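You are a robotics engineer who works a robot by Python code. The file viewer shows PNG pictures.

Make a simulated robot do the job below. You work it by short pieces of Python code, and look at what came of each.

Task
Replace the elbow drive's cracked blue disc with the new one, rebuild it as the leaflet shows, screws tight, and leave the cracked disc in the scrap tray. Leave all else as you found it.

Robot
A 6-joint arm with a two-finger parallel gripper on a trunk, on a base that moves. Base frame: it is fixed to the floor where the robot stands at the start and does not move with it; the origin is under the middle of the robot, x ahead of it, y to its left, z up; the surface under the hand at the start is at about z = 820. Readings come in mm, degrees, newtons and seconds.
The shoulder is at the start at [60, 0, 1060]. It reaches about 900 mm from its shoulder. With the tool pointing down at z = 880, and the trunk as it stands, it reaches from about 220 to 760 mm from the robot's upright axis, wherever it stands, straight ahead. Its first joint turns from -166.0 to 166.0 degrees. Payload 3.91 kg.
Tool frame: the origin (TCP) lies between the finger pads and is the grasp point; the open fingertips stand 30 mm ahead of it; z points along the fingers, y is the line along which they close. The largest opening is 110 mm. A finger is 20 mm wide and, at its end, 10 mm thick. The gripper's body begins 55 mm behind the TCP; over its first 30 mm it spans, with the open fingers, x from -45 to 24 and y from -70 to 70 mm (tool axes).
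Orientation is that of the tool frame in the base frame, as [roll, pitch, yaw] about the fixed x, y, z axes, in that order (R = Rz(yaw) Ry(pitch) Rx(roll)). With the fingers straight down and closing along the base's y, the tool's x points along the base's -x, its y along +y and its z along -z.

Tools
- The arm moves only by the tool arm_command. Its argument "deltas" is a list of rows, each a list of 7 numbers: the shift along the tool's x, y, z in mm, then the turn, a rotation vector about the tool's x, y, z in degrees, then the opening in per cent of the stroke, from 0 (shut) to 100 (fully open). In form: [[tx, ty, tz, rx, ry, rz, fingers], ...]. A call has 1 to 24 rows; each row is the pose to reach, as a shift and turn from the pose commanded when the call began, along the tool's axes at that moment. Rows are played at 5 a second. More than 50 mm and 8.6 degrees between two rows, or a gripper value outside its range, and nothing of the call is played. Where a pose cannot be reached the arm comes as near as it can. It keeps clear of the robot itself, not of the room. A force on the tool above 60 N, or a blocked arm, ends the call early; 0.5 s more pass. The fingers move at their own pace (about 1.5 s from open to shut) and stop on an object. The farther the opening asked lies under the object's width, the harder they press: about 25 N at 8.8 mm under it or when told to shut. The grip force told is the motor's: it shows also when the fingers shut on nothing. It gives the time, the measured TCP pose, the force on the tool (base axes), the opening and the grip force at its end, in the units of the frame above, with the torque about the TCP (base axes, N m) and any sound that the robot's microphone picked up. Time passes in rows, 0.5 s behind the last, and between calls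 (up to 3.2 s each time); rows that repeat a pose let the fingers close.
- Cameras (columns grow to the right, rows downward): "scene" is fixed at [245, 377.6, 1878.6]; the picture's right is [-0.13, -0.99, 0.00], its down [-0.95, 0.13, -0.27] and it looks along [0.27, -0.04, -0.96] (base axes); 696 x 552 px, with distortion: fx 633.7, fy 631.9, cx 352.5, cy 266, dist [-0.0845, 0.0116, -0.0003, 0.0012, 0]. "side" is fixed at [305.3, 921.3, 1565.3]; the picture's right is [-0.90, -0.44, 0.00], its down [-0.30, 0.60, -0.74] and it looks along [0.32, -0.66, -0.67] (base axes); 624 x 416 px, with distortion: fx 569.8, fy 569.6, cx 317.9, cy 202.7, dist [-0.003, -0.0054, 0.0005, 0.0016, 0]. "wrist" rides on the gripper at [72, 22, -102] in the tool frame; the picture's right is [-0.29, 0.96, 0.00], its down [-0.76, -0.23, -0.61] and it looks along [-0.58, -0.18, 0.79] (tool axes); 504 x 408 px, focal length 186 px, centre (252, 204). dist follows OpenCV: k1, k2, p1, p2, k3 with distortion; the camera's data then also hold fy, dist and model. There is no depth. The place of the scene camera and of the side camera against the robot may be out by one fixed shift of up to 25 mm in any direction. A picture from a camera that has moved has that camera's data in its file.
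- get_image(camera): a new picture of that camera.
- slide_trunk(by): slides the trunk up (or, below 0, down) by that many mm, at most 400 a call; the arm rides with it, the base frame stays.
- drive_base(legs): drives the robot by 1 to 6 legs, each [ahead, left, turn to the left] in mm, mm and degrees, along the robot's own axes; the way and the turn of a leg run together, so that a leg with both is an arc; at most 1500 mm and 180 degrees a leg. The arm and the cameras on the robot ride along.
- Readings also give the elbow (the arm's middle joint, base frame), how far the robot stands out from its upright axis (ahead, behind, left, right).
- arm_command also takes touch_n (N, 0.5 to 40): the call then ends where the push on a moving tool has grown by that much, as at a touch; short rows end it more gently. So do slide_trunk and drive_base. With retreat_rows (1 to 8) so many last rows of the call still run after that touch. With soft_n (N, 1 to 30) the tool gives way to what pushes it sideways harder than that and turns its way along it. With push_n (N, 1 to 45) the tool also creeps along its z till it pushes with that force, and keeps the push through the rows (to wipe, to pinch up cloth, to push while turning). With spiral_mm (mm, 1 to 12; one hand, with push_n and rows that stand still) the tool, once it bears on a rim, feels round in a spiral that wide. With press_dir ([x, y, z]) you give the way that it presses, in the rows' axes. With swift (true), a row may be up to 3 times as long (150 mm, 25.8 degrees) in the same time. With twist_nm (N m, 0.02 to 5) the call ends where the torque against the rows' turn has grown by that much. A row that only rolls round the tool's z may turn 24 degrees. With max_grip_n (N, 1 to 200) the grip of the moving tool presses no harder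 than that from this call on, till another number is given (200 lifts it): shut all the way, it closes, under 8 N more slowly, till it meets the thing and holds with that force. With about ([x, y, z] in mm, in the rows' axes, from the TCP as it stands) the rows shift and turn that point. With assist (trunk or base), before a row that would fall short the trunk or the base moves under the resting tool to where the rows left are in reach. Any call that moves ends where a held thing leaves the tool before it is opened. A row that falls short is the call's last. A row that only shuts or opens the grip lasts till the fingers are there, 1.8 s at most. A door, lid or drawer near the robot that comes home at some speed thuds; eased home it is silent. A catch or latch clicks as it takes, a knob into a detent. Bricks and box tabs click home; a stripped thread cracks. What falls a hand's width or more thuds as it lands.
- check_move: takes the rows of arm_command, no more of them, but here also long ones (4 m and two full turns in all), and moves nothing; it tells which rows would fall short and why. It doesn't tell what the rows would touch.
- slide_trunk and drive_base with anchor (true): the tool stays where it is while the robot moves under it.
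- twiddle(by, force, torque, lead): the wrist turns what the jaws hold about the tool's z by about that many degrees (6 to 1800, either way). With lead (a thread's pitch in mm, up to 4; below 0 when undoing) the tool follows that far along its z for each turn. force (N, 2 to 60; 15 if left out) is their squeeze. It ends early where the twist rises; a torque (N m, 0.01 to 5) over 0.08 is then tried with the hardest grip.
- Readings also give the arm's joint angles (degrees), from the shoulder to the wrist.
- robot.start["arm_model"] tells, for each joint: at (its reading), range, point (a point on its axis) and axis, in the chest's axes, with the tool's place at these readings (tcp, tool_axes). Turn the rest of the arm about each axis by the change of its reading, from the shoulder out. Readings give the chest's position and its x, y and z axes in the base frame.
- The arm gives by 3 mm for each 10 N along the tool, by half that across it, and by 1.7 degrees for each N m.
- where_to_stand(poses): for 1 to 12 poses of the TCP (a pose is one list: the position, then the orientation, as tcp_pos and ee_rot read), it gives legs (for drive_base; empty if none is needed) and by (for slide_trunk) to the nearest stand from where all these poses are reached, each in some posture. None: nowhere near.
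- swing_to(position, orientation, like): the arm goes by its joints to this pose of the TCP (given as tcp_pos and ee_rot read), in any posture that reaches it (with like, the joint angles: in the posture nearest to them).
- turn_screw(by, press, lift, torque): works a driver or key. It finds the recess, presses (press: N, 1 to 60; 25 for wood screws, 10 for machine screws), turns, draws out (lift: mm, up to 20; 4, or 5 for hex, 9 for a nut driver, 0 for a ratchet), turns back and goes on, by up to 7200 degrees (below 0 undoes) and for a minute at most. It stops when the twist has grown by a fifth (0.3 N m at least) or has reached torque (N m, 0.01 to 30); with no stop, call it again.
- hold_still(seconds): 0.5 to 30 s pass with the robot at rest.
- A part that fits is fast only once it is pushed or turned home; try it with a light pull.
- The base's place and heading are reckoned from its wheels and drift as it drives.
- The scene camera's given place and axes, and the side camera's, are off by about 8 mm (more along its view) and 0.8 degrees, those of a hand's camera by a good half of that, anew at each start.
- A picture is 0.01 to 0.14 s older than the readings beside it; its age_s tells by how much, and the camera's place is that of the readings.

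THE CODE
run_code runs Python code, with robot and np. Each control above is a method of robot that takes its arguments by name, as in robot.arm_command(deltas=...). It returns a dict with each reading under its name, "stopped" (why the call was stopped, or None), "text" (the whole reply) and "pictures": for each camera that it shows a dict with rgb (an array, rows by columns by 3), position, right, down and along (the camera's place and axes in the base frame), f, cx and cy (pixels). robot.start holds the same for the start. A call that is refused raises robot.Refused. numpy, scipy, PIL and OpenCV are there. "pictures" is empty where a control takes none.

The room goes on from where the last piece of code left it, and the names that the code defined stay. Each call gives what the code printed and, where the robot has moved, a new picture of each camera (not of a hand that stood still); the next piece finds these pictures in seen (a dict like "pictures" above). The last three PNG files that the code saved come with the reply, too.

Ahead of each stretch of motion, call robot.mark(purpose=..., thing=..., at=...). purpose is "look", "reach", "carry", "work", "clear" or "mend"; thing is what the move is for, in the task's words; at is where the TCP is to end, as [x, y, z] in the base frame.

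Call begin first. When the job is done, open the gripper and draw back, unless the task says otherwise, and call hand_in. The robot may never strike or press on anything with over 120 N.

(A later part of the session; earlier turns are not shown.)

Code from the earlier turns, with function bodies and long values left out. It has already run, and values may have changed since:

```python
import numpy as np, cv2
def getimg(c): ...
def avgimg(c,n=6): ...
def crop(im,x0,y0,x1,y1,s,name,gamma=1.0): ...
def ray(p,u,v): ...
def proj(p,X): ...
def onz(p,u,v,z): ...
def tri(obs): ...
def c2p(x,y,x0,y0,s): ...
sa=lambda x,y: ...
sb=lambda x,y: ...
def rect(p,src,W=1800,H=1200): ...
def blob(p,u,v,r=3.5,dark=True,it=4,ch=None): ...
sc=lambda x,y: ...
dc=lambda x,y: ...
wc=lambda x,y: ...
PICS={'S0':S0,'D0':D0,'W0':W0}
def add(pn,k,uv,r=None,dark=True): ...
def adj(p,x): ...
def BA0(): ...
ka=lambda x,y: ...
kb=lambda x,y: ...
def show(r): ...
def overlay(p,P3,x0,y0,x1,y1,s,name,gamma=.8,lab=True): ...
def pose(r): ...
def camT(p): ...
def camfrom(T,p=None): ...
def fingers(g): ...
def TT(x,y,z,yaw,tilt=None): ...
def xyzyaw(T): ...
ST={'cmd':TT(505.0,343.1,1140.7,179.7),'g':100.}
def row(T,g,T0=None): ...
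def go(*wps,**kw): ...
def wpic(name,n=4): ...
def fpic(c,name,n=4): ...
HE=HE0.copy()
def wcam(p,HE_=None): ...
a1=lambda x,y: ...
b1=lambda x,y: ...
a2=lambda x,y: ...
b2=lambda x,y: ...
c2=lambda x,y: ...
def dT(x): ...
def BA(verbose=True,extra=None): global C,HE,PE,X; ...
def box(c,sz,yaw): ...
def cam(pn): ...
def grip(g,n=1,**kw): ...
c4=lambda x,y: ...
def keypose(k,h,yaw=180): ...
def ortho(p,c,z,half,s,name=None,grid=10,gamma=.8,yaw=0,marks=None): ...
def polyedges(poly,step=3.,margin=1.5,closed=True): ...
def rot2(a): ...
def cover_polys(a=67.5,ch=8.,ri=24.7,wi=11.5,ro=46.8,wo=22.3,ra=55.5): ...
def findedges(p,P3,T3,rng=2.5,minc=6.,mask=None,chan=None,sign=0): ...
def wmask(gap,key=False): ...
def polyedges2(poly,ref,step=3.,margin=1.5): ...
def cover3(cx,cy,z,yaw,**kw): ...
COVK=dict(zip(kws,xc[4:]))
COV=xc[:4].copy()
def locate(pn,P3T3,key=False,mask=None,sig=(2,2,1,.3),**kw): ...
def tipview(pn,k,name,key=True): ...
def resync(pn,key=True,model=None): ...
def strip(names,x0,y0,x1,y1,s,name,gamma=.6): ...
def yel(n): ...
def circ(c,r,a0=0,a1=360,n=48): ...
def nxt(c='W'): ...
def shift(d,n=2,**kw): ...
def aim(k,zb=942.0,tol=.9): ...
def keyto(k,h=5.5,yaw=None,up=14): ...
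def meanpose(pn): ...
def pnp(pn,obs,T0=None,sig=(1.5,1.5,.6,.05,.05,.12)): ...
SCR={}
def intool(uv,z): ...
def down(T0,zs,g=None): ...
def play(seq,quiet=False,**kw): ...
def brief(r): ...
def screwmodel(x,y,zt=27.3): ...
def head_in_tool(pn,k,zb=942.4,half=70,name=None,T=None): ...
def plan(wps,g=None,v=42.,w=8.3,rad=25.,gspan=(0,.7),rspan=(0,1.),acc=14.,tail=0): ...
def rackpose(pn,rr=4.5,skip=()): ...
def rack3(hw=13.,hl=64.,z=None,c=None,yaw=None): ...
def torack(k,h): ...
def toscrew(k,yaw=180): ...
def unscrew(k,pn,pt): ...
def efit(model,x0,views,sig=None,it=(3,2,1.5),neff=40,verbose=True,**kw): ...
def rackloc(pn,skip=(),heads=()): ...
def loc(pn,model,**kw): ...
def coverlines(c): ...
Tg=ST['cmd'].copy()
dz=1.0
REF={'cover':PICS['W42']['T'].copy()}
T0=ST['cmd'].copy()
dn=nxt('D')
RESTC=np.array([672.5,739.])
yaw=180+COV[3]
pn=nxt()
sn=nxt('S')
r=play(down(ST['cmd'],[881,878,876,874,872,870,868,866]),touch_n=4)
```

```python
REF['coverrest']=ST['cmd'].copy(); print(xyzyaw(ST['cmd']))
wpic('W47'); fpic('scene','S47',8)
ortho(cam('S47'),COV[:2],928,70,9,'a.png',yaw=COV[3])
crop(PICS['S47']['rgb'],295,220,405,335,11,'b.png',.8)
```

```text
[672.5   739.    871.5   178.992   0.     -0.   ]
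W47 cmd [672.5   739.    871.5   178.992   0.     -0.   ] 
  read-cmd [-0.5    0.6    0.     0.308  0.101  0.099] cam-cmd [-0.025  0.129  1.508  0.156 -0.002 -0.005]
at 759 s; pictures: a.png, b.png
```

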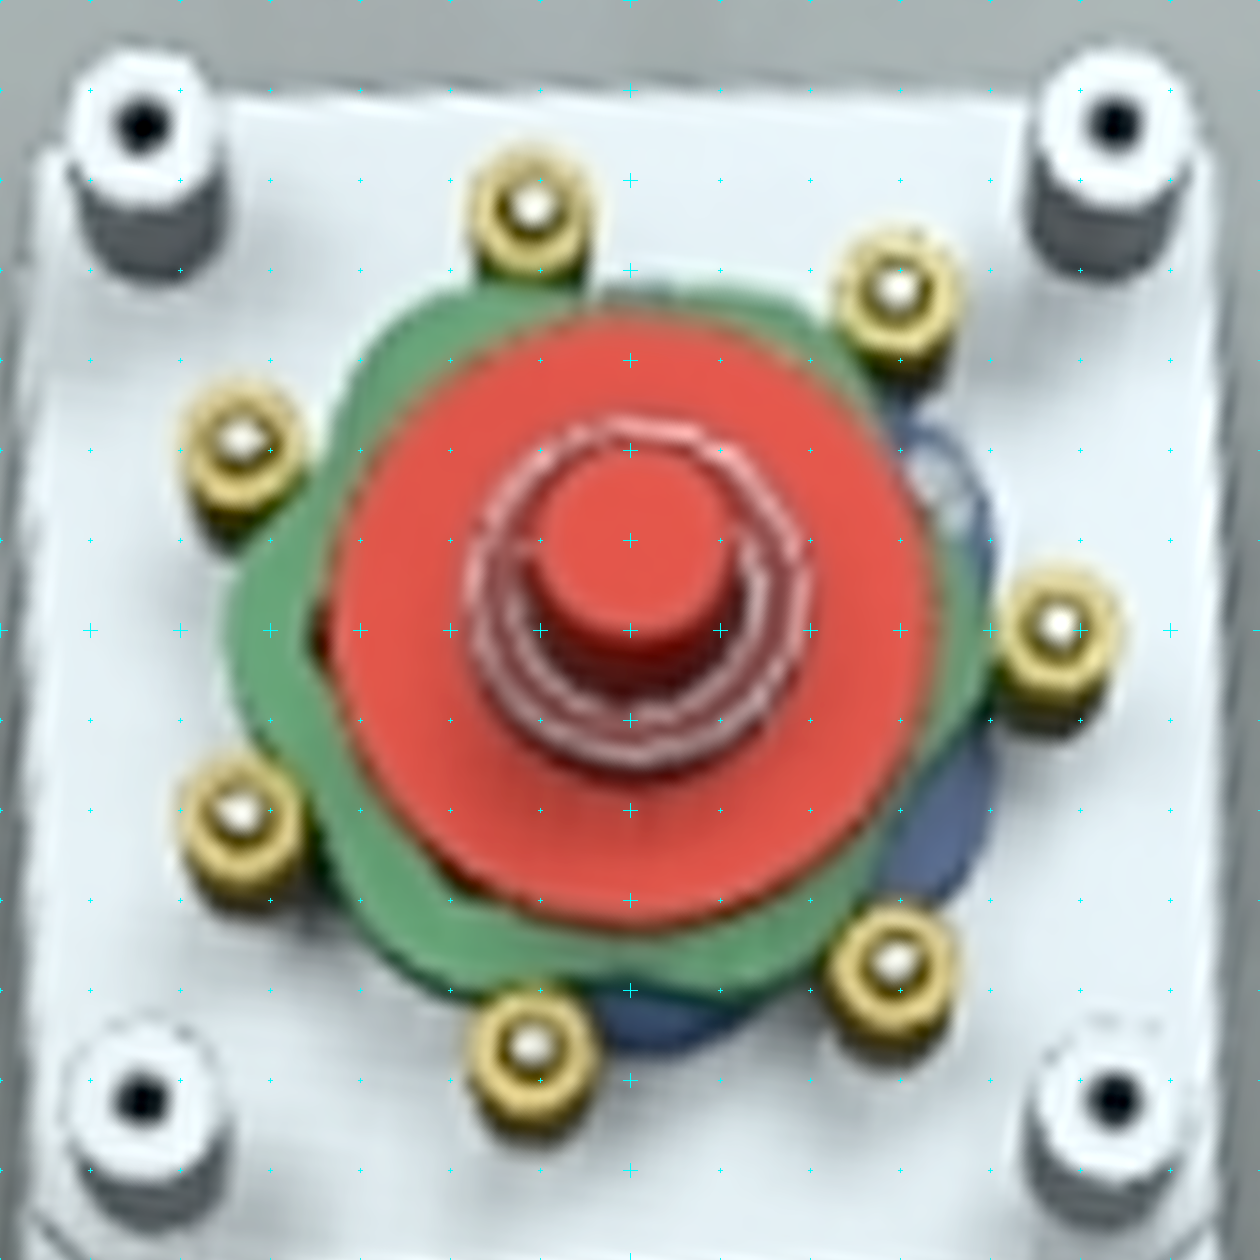

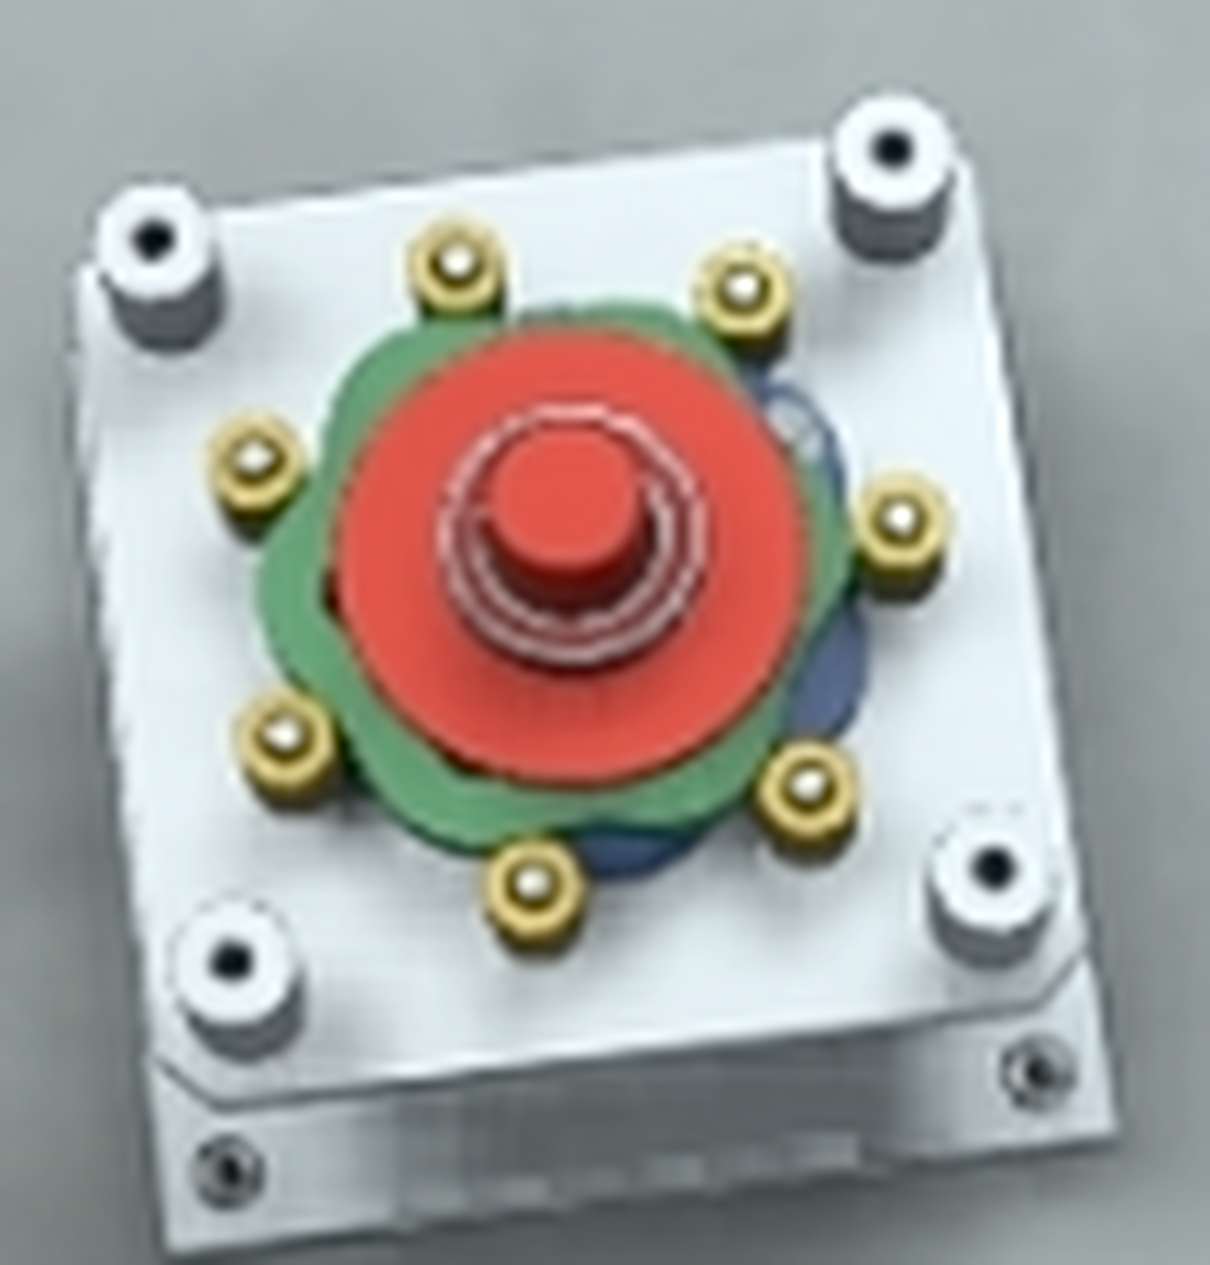

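```python
robot.mark(purpose='clear',thing='cover on its rest',at=[*RESTC,920])
r=grip(53)
robot.mark(purpose='reach',thing='red output hub',at=[*COV[:2],974.5])
r=go(TT(*RESTC,945,0),TT(600,560,1015,0),TT(*COV[:2],1020,0),TT(*COV[:2],999,yaw),g=36,gspan=(.25,.7),rad=25,acc=10)
pn=nxt(); wpic(pn); dn=nxt('D'); fpic('side',dn); print(pn,dn)
q=camfrom(meanpose(pn)@HE,PICS[pn])
overlay(q,{k:circ([*SCR[k],936],2.5)[0] for k in SCR},140,60,350,240,8,'a.png',.8)
crop(PICS[dn]['rgb'],285,190,415,320,9,'b.png',.8)
```

```text
t: 759.4 | tcp_pos: [671.8, 739.7, 871.5] | ee_rot: [-180.0, -0.1, 179.3] | force: [1.1, 0.2, 0.2] | mean force: [0.16, -0.02, -0.74] | wrist_torque: [0.01, -0.01, -0.01] | finger_gap: 58.2 | finger_force: 0.0
t: 763.7 | tcp_pos: [533.5, 365.8, 999.0] | ee_rot: [-179.9, 0.0, 179.1] | force: [-0.6, -0.3, -0.4] | wrist_torque: [-0.01, -0.01, 0.01] | finger_gap: 39.7 | finger_force: 0.0
W47 cmd [532.292 364.756 999.    178.992   0.     -0.   ] 
  read-cmd [ 1.208  1.044  0.     0.108 -0.1    0.002] cam-cmd [-0.417  0.652  0.851  0.08  -0.129 -0.079]
W47 D48
at 764 s; pictures: scene, wrist, side, a.png, b.png
```

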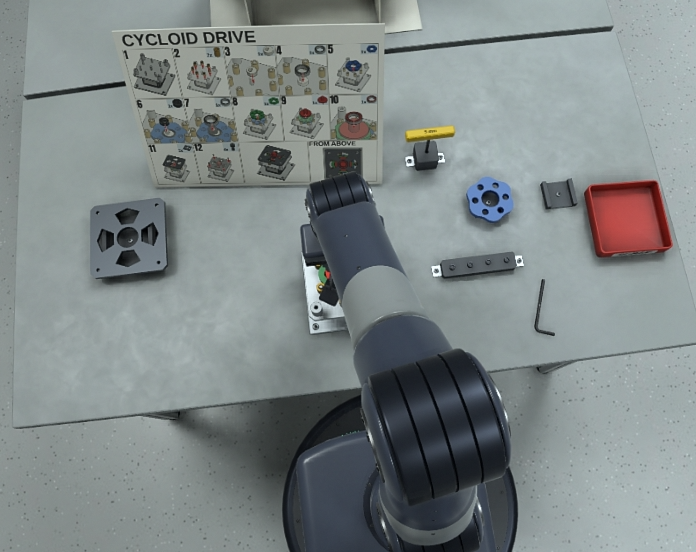

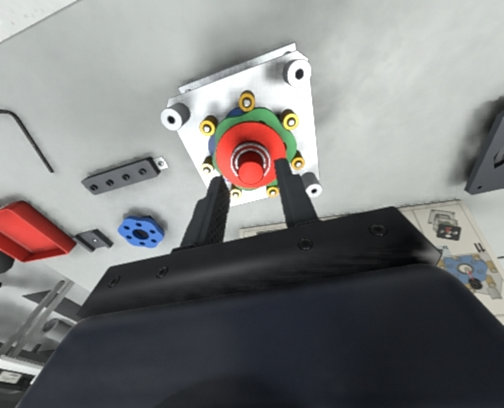

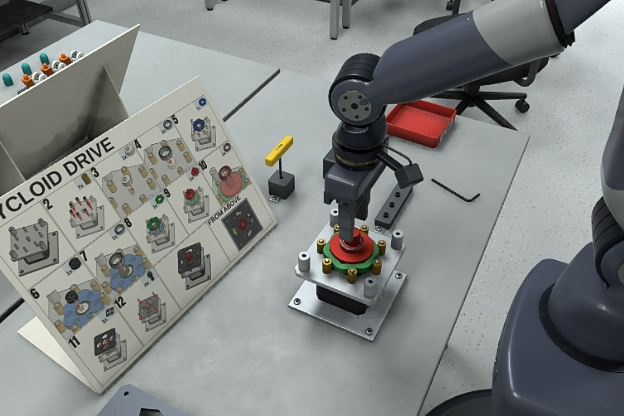

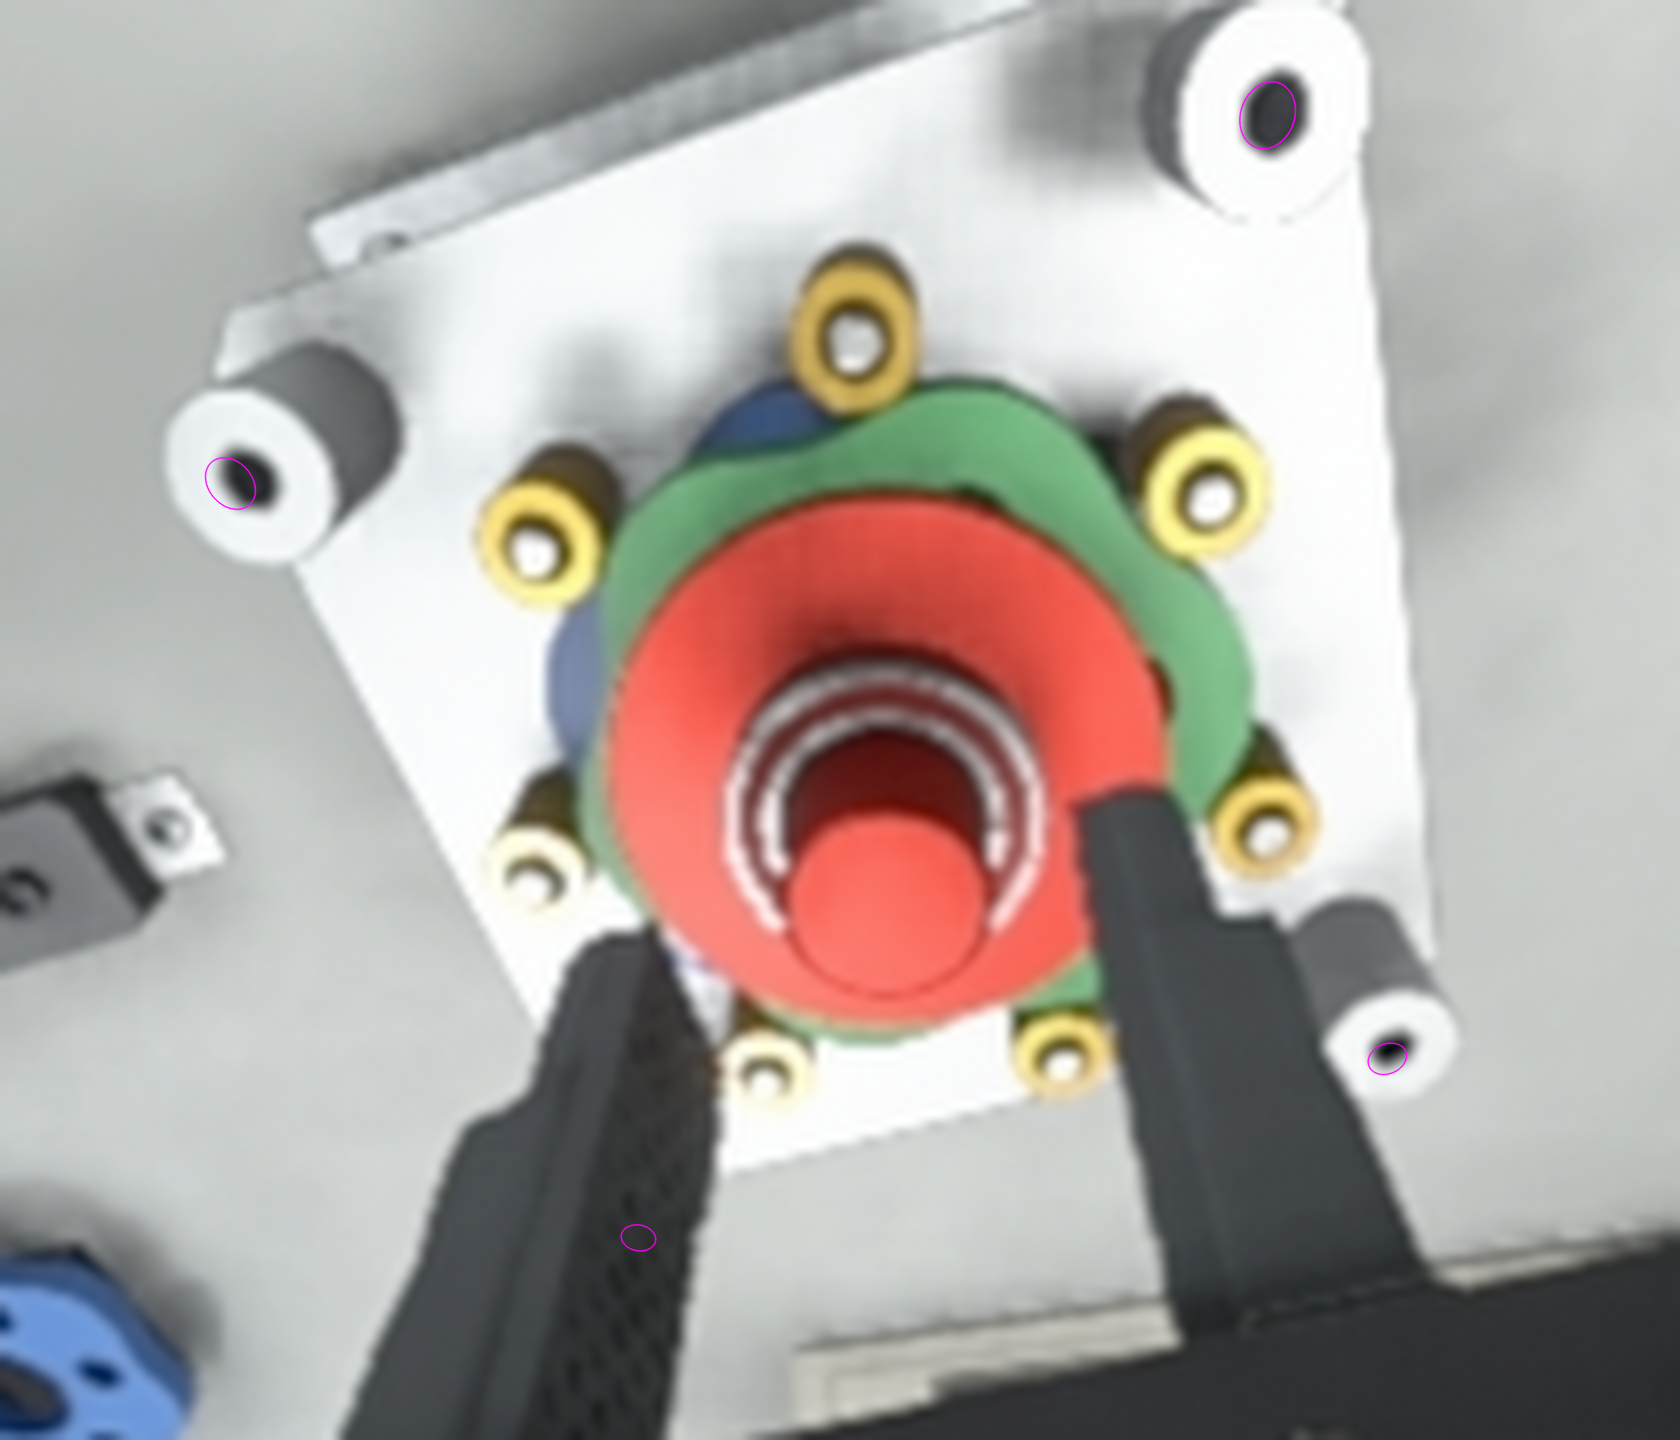

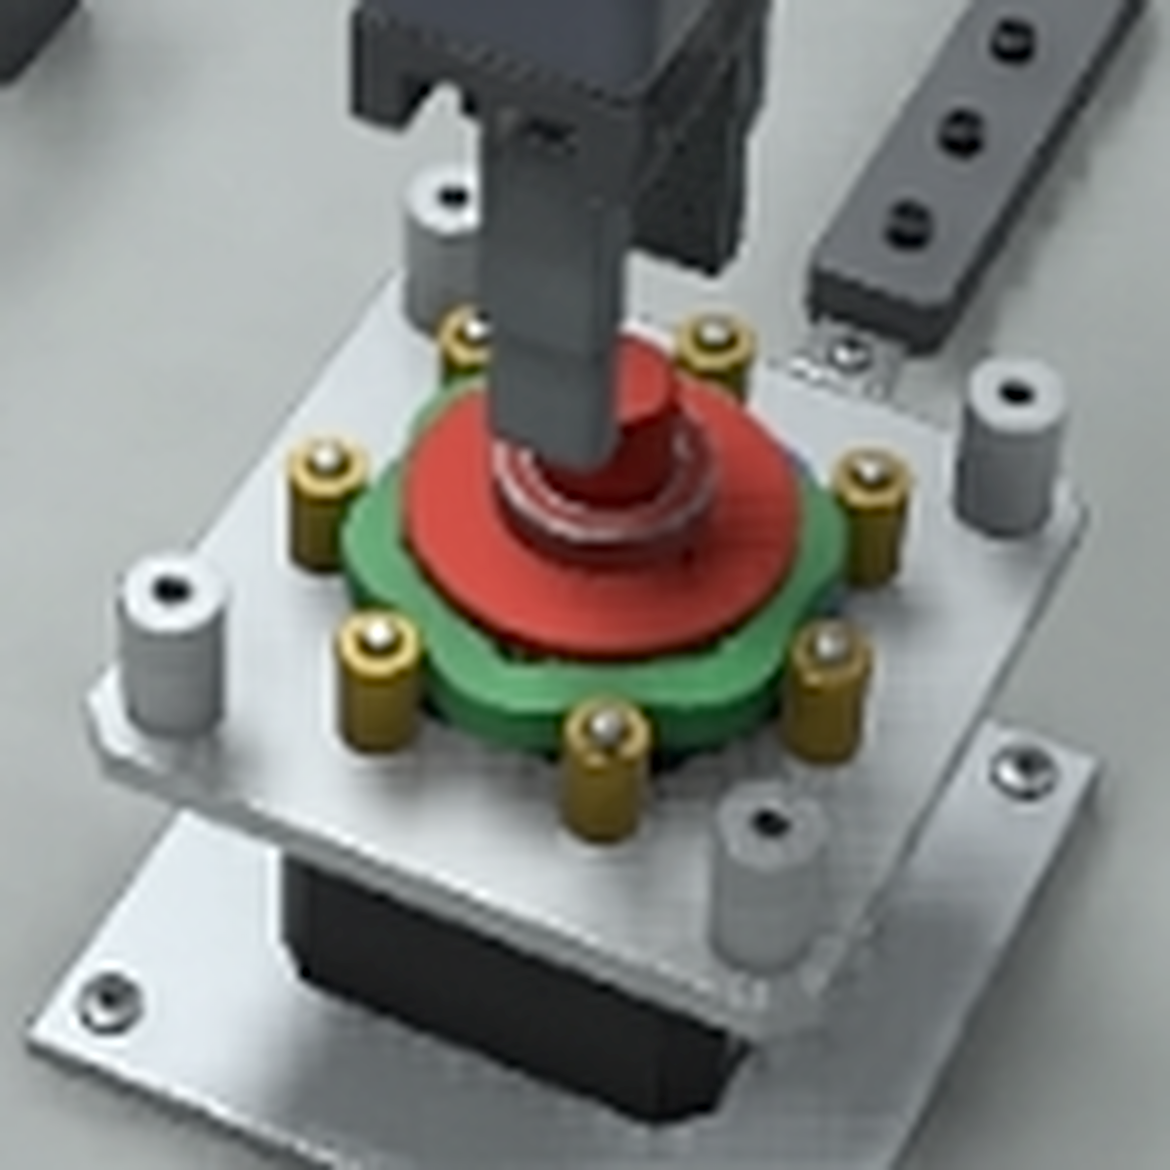

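```python
for k in SCR:
    a=blob(PICS['S47'],*proj(cam('S47'),[*SCR[k],935])[0],r=3.2); b=blob(PICS['D48'],*proj(cam('D48'),[*SCR[k],935])[0],r=2.8)
    P_,e=tri([(cam('S47'),*a),(cam('D48'),*b)]); print(k,P_,e,P_[:2]-SCR[k])
def base3(cx,cy,yaw,zp=935.,zr=927.,R=47.6,rr=7.0,rh=2.7,rp=9.,ph=0.,posts=True,rollers=True):
    E=[]
    if posts:
        for sx,sy in[(1,-1),(1,1),(-1,1),(-1,-1)]:
            c=np.array([cx,cy])+rot2(yaw)@np.array([sx,sy])*53.74; E.append(circ([*c,zp],rh,0,345,24))
    if rollers:
        for i in range(7):
            a=np.radians(yaw+ph-90+i*360/7); E.append(circ([cx+R*np.cos(a),cy+R*np.sin(a),zr],rr,0,345,24))
    return np.vstack([e[0] for e in E]),np.vstack([e[1] for e in E])
xb=efit(lambda x:base3(x[0],x[1],x[2],zp=x[3],zr=x[4],R=x[5],rr=x[6],rh=x[7],ph=x[8]),[*COV[:2],COV[3],935,927,47.6,7,2.7,0],[(cam('S47'),None),(cam('D48'),None)],it=(1.5,1.2,1)); print(xb)
def lines(P3,n=24): return {'l%d'%i:np.vstack([P3[i*n:(i+1)*n],P3[i*n:i*n+1]]) for i in range(len(P3)//n)}
BASEK=dict(zp=xb[3],zr=xb[4],R=xb[5],rr=xb[6],rh=xb[7],ph=xb[8]); BASE=base3(*xb[:3],**BASEK)
T=loc('W47',BASE,it=(4,3,2,1.2))
overlay(cam('W47'),lines(BASE[0]),140,60,350,240,8,'a.png',.8)
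overlay(cam('D48'),lines(BASE[0]),285,190,415,320,9,'b.png',.8)
```

```text
sFR [585.282 310.318 934.164] [0.01, 0.01] [0.204 0.239]
sFL [587.105 417.583 934.372] [0.19, 0.19] [0.136 0.04 ]
sNL [479.599 419.601 933.816] [0.01, 0.01] [0.093 0.168]
sNR [477.693 312.262 934.038] [0.09, 0.09] [0.078 0.293]
  efit n [256, 252] med px [0.12, 0.11]
[532.434 364.945  -1.032 934.067 927.659  47.944   6.748   2.856   0.073]
  efit n [182] med px [0.19]
  located W47 offset [-0.273 -0.869  0.517 -0.026]
  actual [532.414 364.735 999.942 179.16   -0.114  -0.039] minus cmd [ 0.122 -0.021  0.942  0.168 -0.114 -0.039]
at 764 s; pictures: a.png, b.png
```

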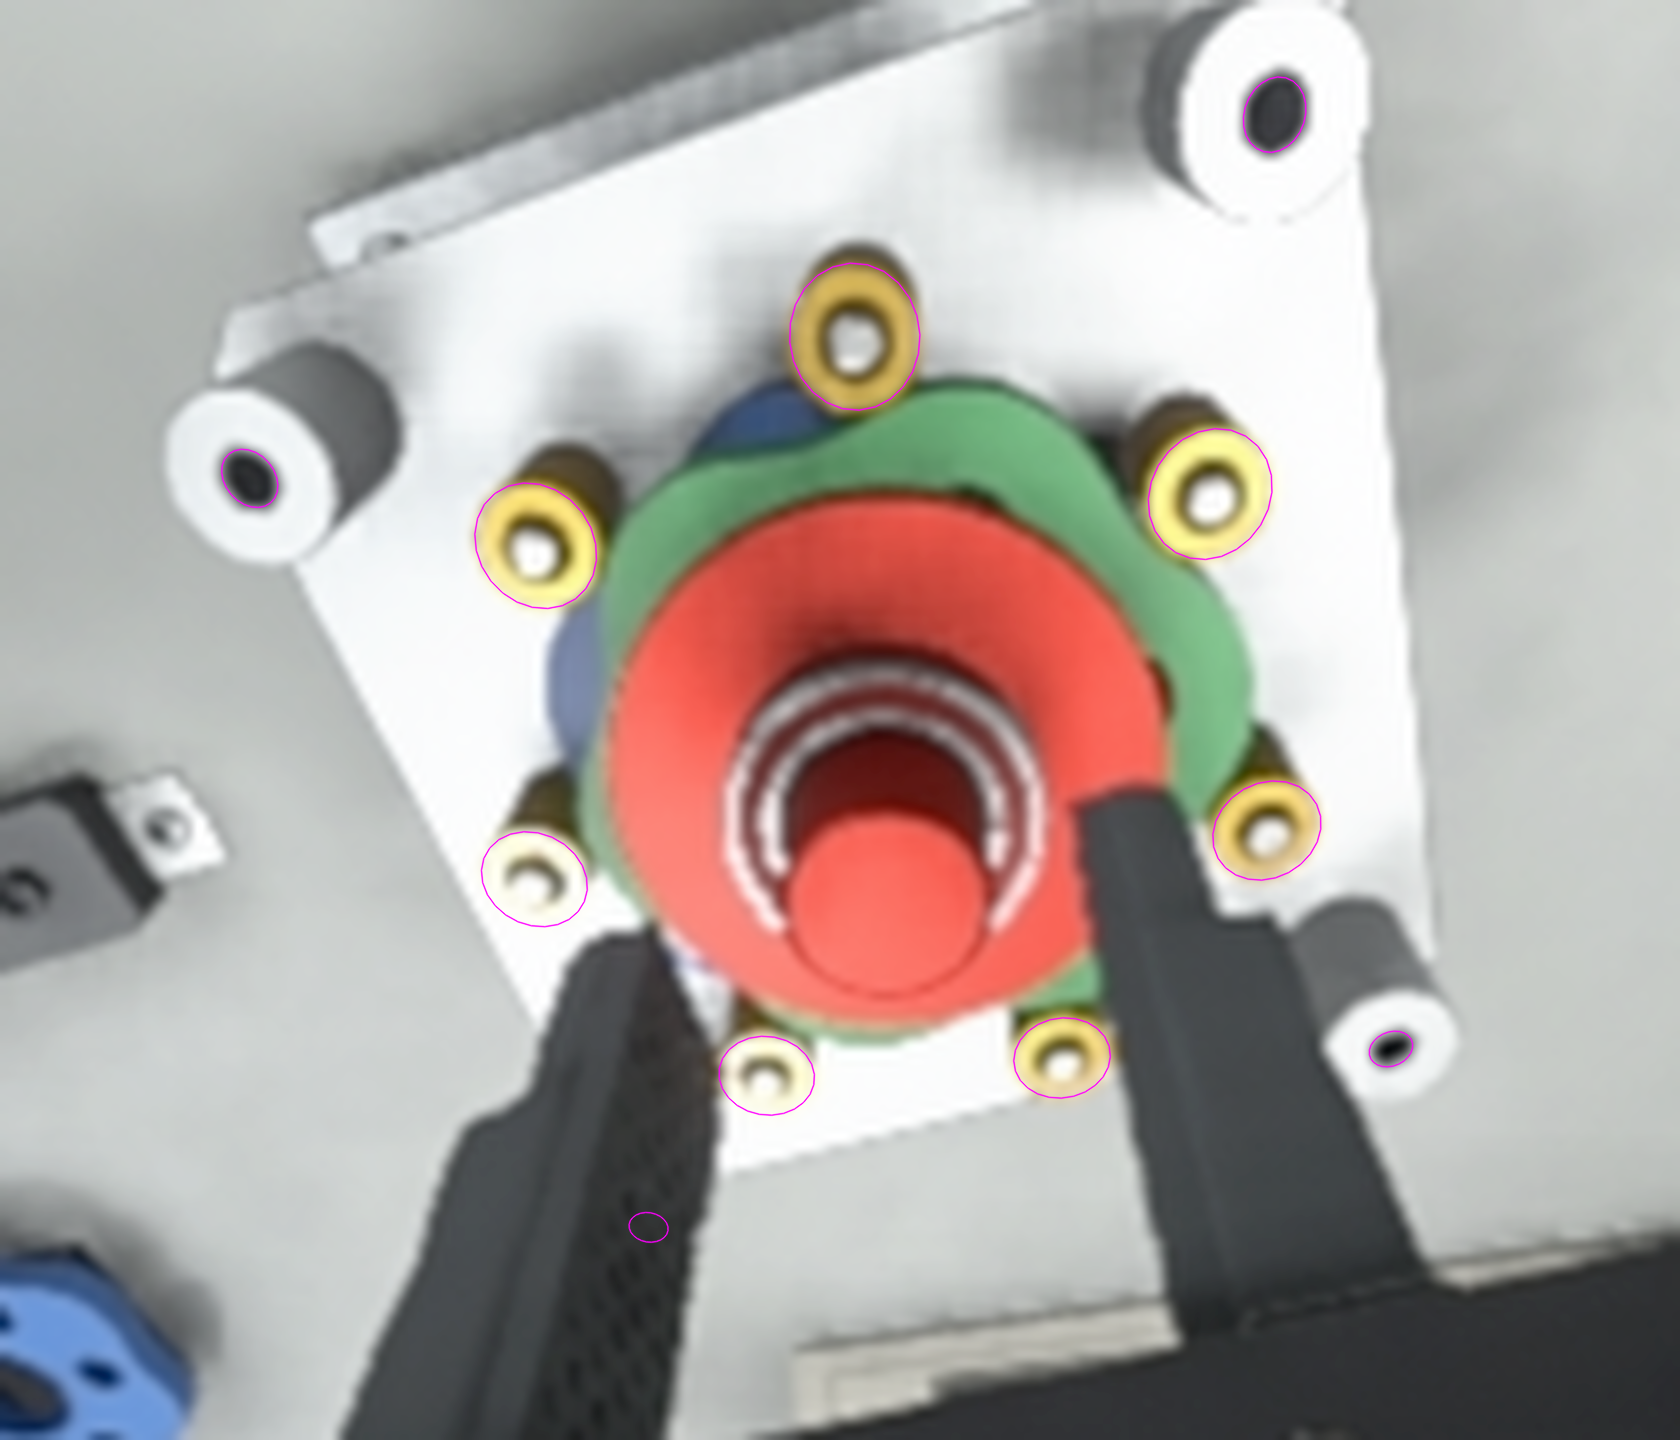

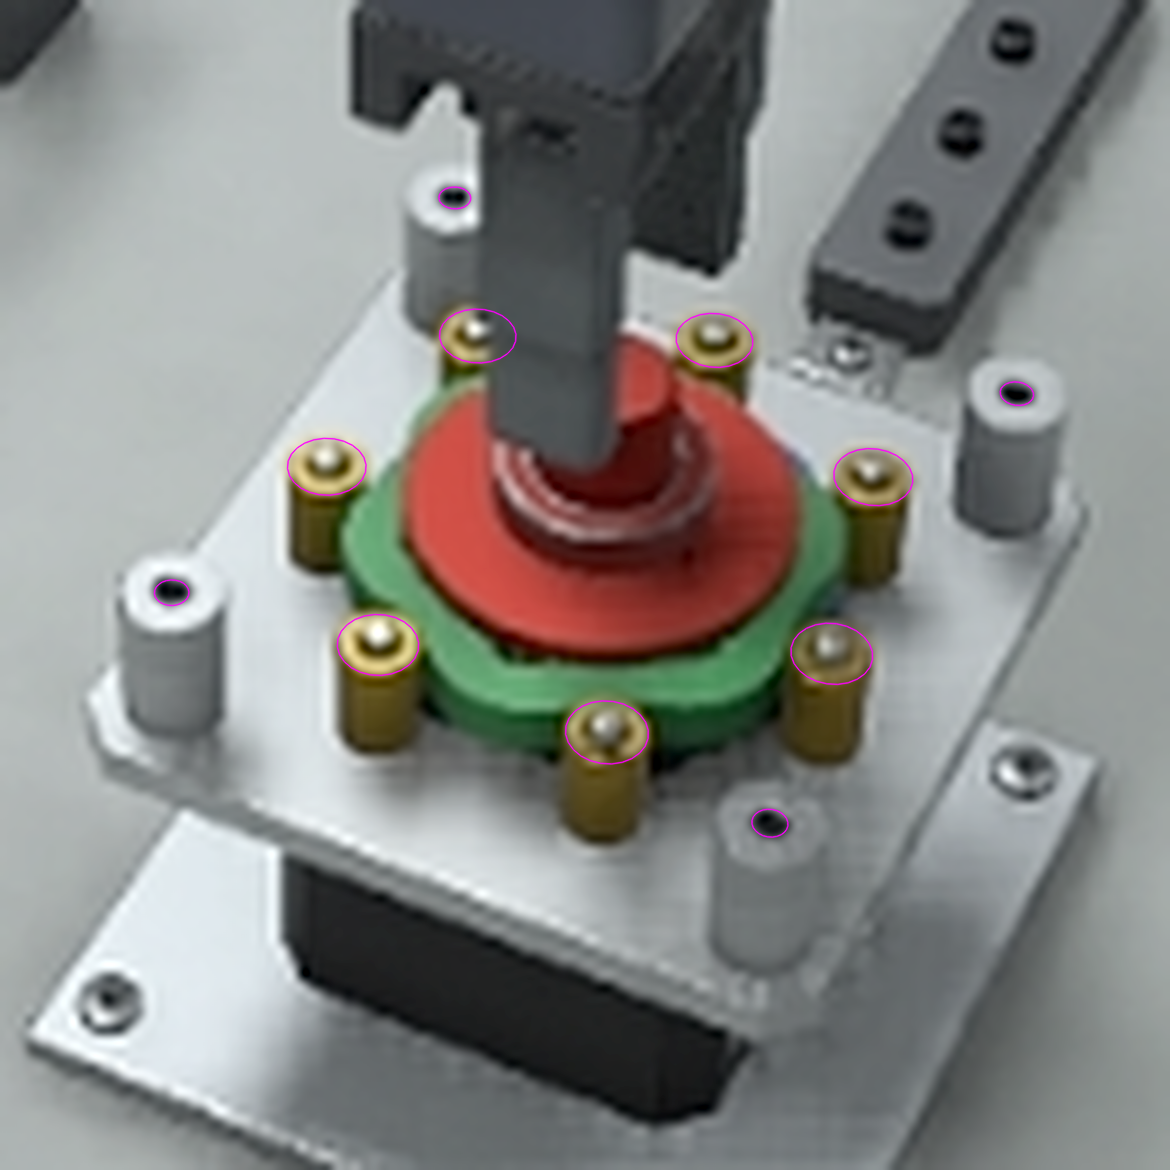

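```python
CEN=xb[:2].copy(); YAW=xb[2]
Tg=ST['cmd'].copy(); Tg[2,3]=973.6
r=play(plan([Tg],acc=6,g=30)+[(Tg,0.)]*2)
pn=nxt(); wpic(pn); T=loc(pn,BASE,it=(3,2,1.2)); REF['hub']=T.copy(); REF['hubpic']=pn
robot.mark(purpose='carry',thing='red output hub with its bearing, to the bench',at=[520,540,890])
r=play(down(Tg,[975,977,980,984,989,995,1001]),touch_n=10)
pn=nxt(); wpic(pn); dn=nxt('D'); fpic('side',dn); print(pn,dn)
crop(PICS[dn]['rgb'],295,190,405,300,10,'b.png',.7); strip([REF['hubpic'],pn],190,90,320,220,7,'a.png',.8)
```

```text
t: 765.4 | tcp_pos: [533.0, 365.0, 973.4] | ee_rot: [179.9, -0.1, 179.1] | force: [1.3, 0.6, 1.2] | mean force: [0.07, -0.47, 0.08] | wrist_torque: [0.1, -0.02, -0.01] | finger_gap: 23.3 | finger_force: 24.8
W49 cmd [532.292 364.756 973.6   178.992   0.     -0.   ] 
  read-cmd [ 0.708  0.244 -0.2    0.108  0.102  0.098] cam-cmd [ 0.598 -0.595  2.157  0.019 -0.    -0.045]
  efit n [182] med px [0.21]
  located W49 offset [-0.01   0.228 -0.636  0.011]
  actual [532.935 364.808 973.942 179.167   0.051   0.027] minus cmd [0.643 0.052 0.342 0.175 0.051 0.027]
t: 767.3 | tcp_pos: [532.1, 364.6, 1001.0] | ee_rot: [180.0, -0.1, 179.1] | force: [0.5, 0.1, -0.7] | wrist_torque: [0.03, -0.02, 0.0] | finger_gap: 23.3 | finger_force: 24.9
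W50 cmd [ 532.292  364.756 1001.     178.992    0.      -0.   ] 
  read-cmd [-0.192 -0.156  0.     0.108  0.002  0.1  ] cam-cmd [ 0.314 -1.721  0.686 -0.039 -0.03   0.101]
W50 D51
at 767 s; pictures: scene, wrist, side, b.png, a.png
```

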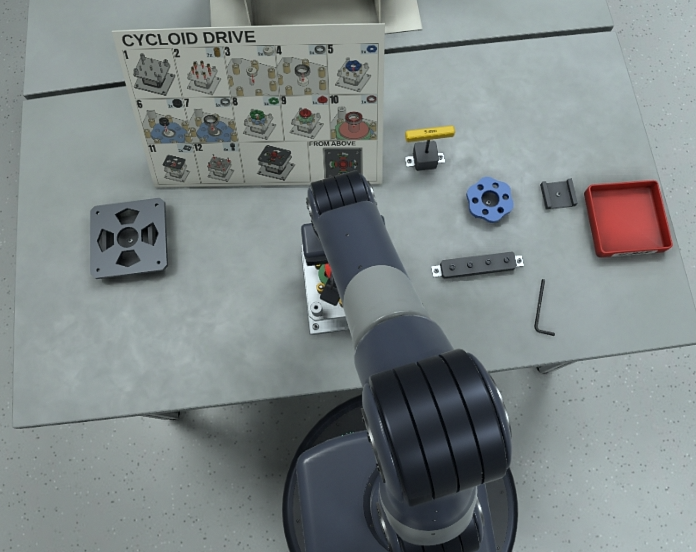

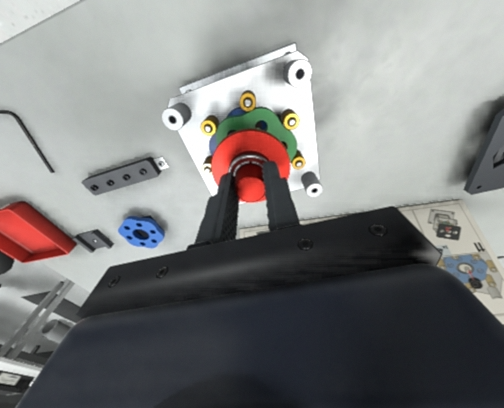

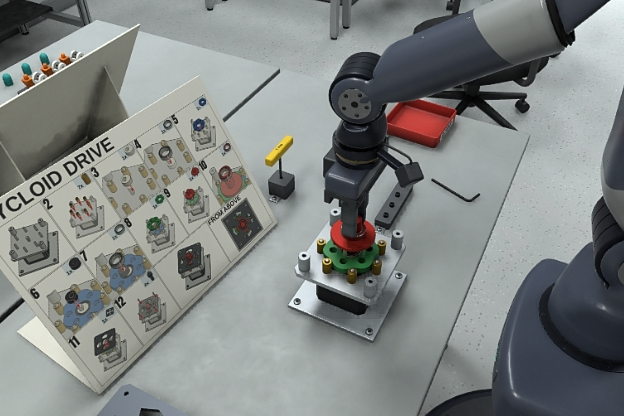

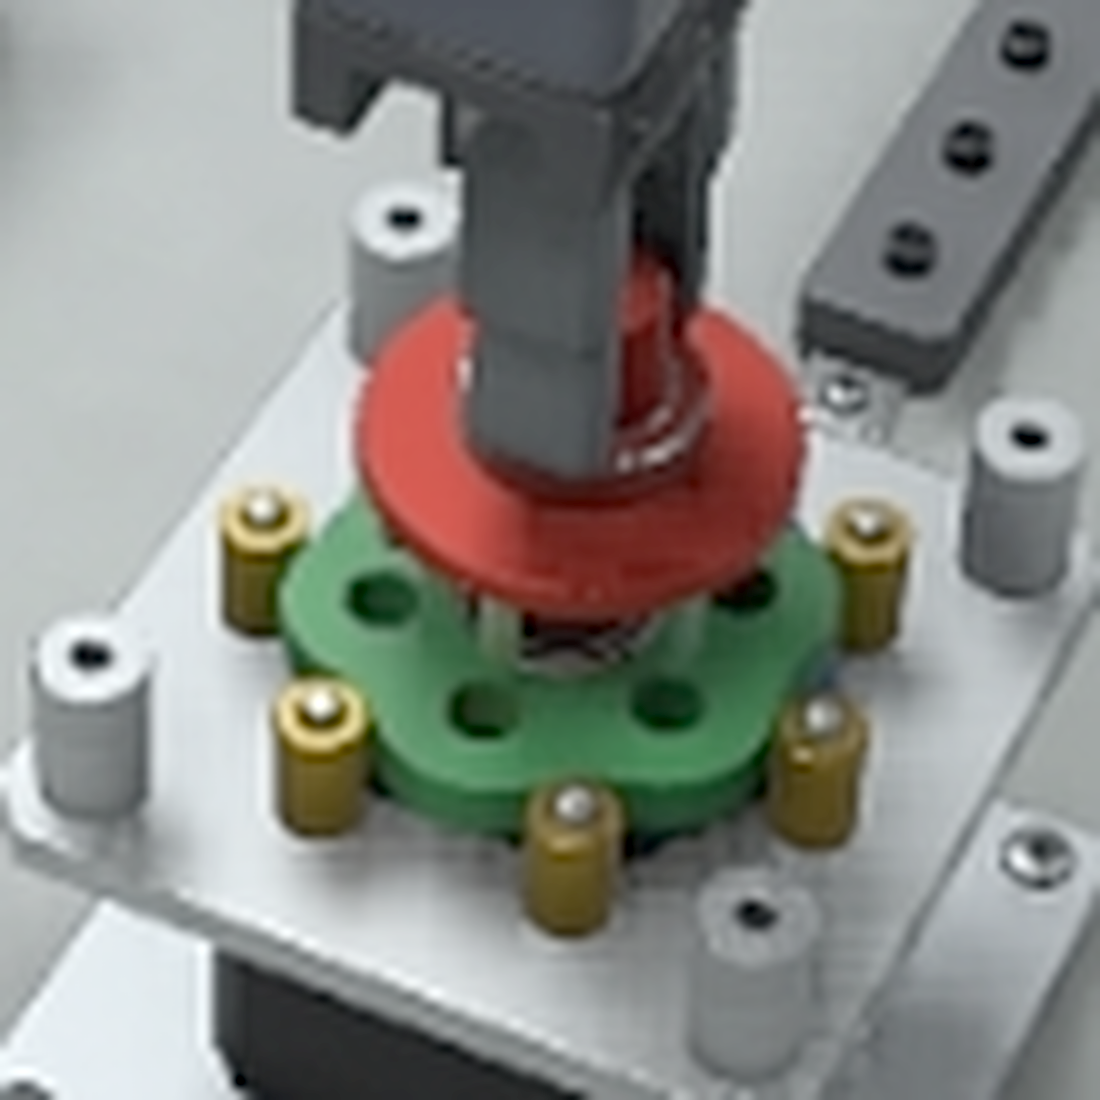

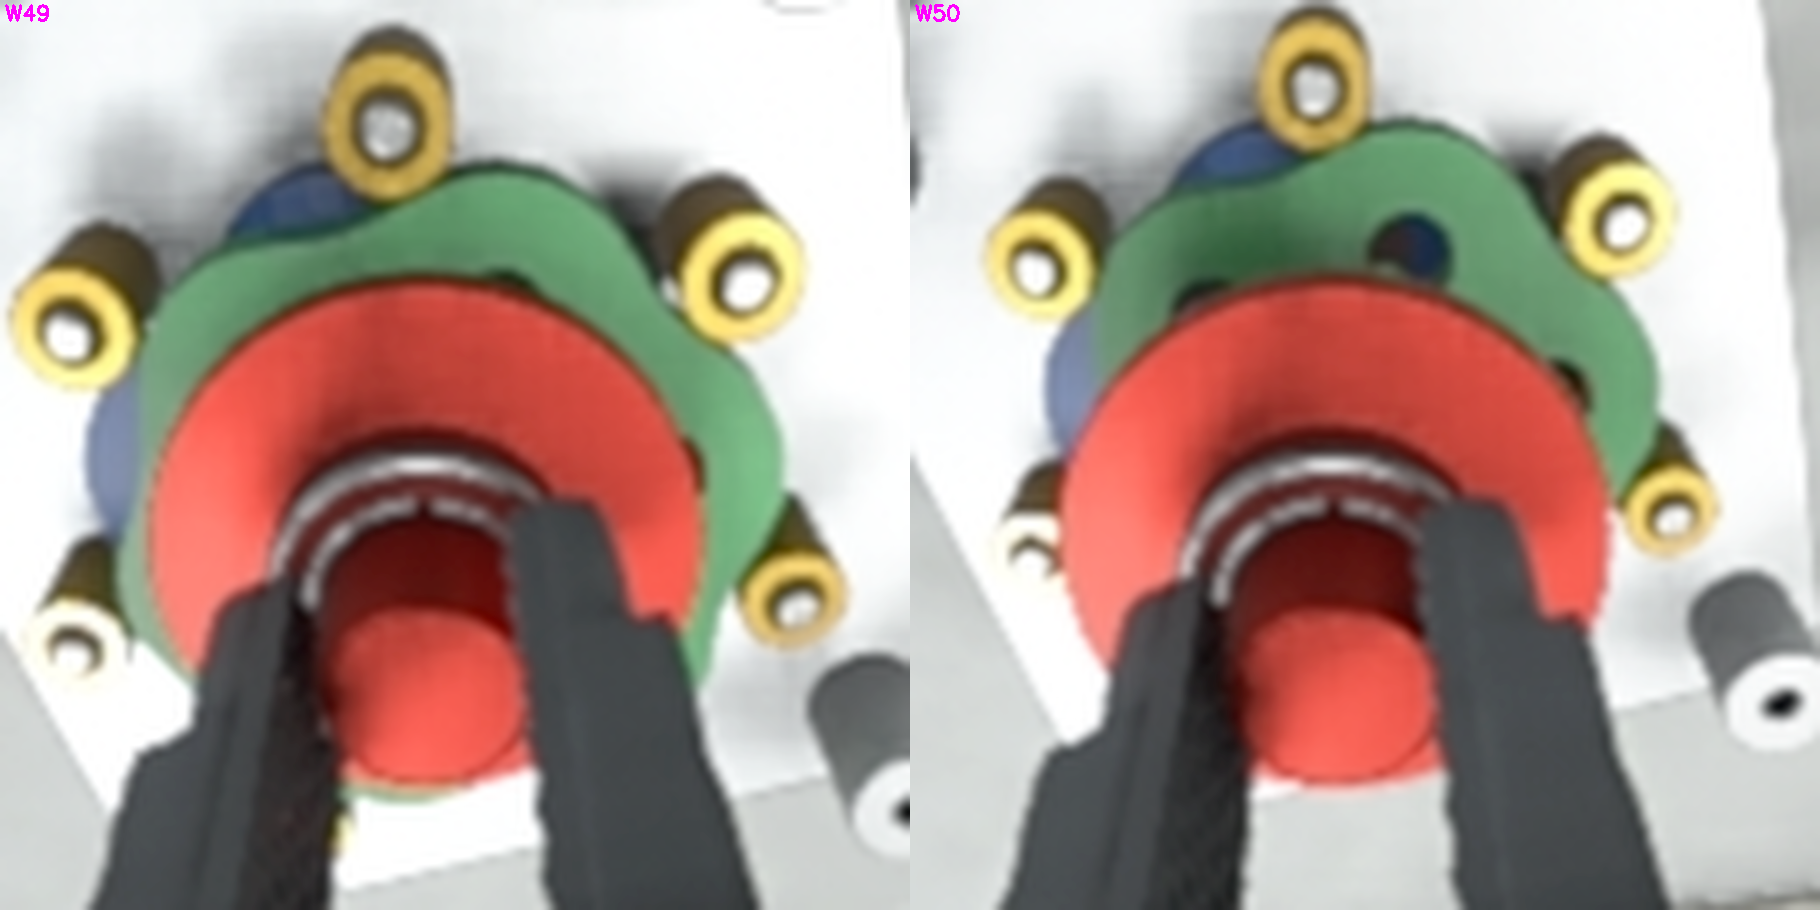

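```python
HUBXY=np.array([570.,570.])
r=go(TT(*Tg[:2,3],1030,0),TT(555,490,1025,0),TT(*HUBXY,960,0),TT(*HUBXY,898,yaw),rad=22,acc=9,v=38)
r=play(down(ST['cmd'],[895,892.5,890.5,888.5,886.5,884.5,882.5,880.5]),touch_n=3.5)
print(xyzyaw(ST['cmd'])); pn=nxt(); wpic(pn); sn=nxt('S'); fpic('scene',sn,8); print(pn,sn)
strip([REF['hubpic'],pn],190,90,320,220,7,'a.png',.8)
ortho(cam(sn),CEN,926,70,9,'b.png',yaw=YAW);
```

```text
t: 770.5 | tcp_pos: [570.1, 569.1, 896.6] | ee_rot: [180.0, -0.2, 179.1] | force: [0.0, -0.4, -1.6] | wrist_torque: [0.01, -0.03, -0.02] | finger_gap: 23.3 | finger_force: 25.2
t: 772.6 | tcp_pos: [569.9, 571.5, 885.9] | ee_rot: [179.9, -0.2, 179.1] | force: [0.0, 1.2, -1.1] | wrist_torque: [0.04, 0.05, 0.05] | finger_gap: 23.3 | finger_force: 25.1 | stopped in row 8: the force on the tool changed by as much as was asked; the commanded pose now lies on the row's line, as far along as the tool got
[570.    570.    885.9   178.992   0.     -0.   ]
W52 cmd [570.    570.    885.9   178.992   0.     -0.   ] 
  read-cmd [-0.1    1.5    0.     0.108  0.103  0.198] cam-cmd [-2.124  0.515 -0.121  0.115  0.076  0.153]
W52 S53
at 773 s; pictures: scene, wrist, side, a.png, b.png
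```

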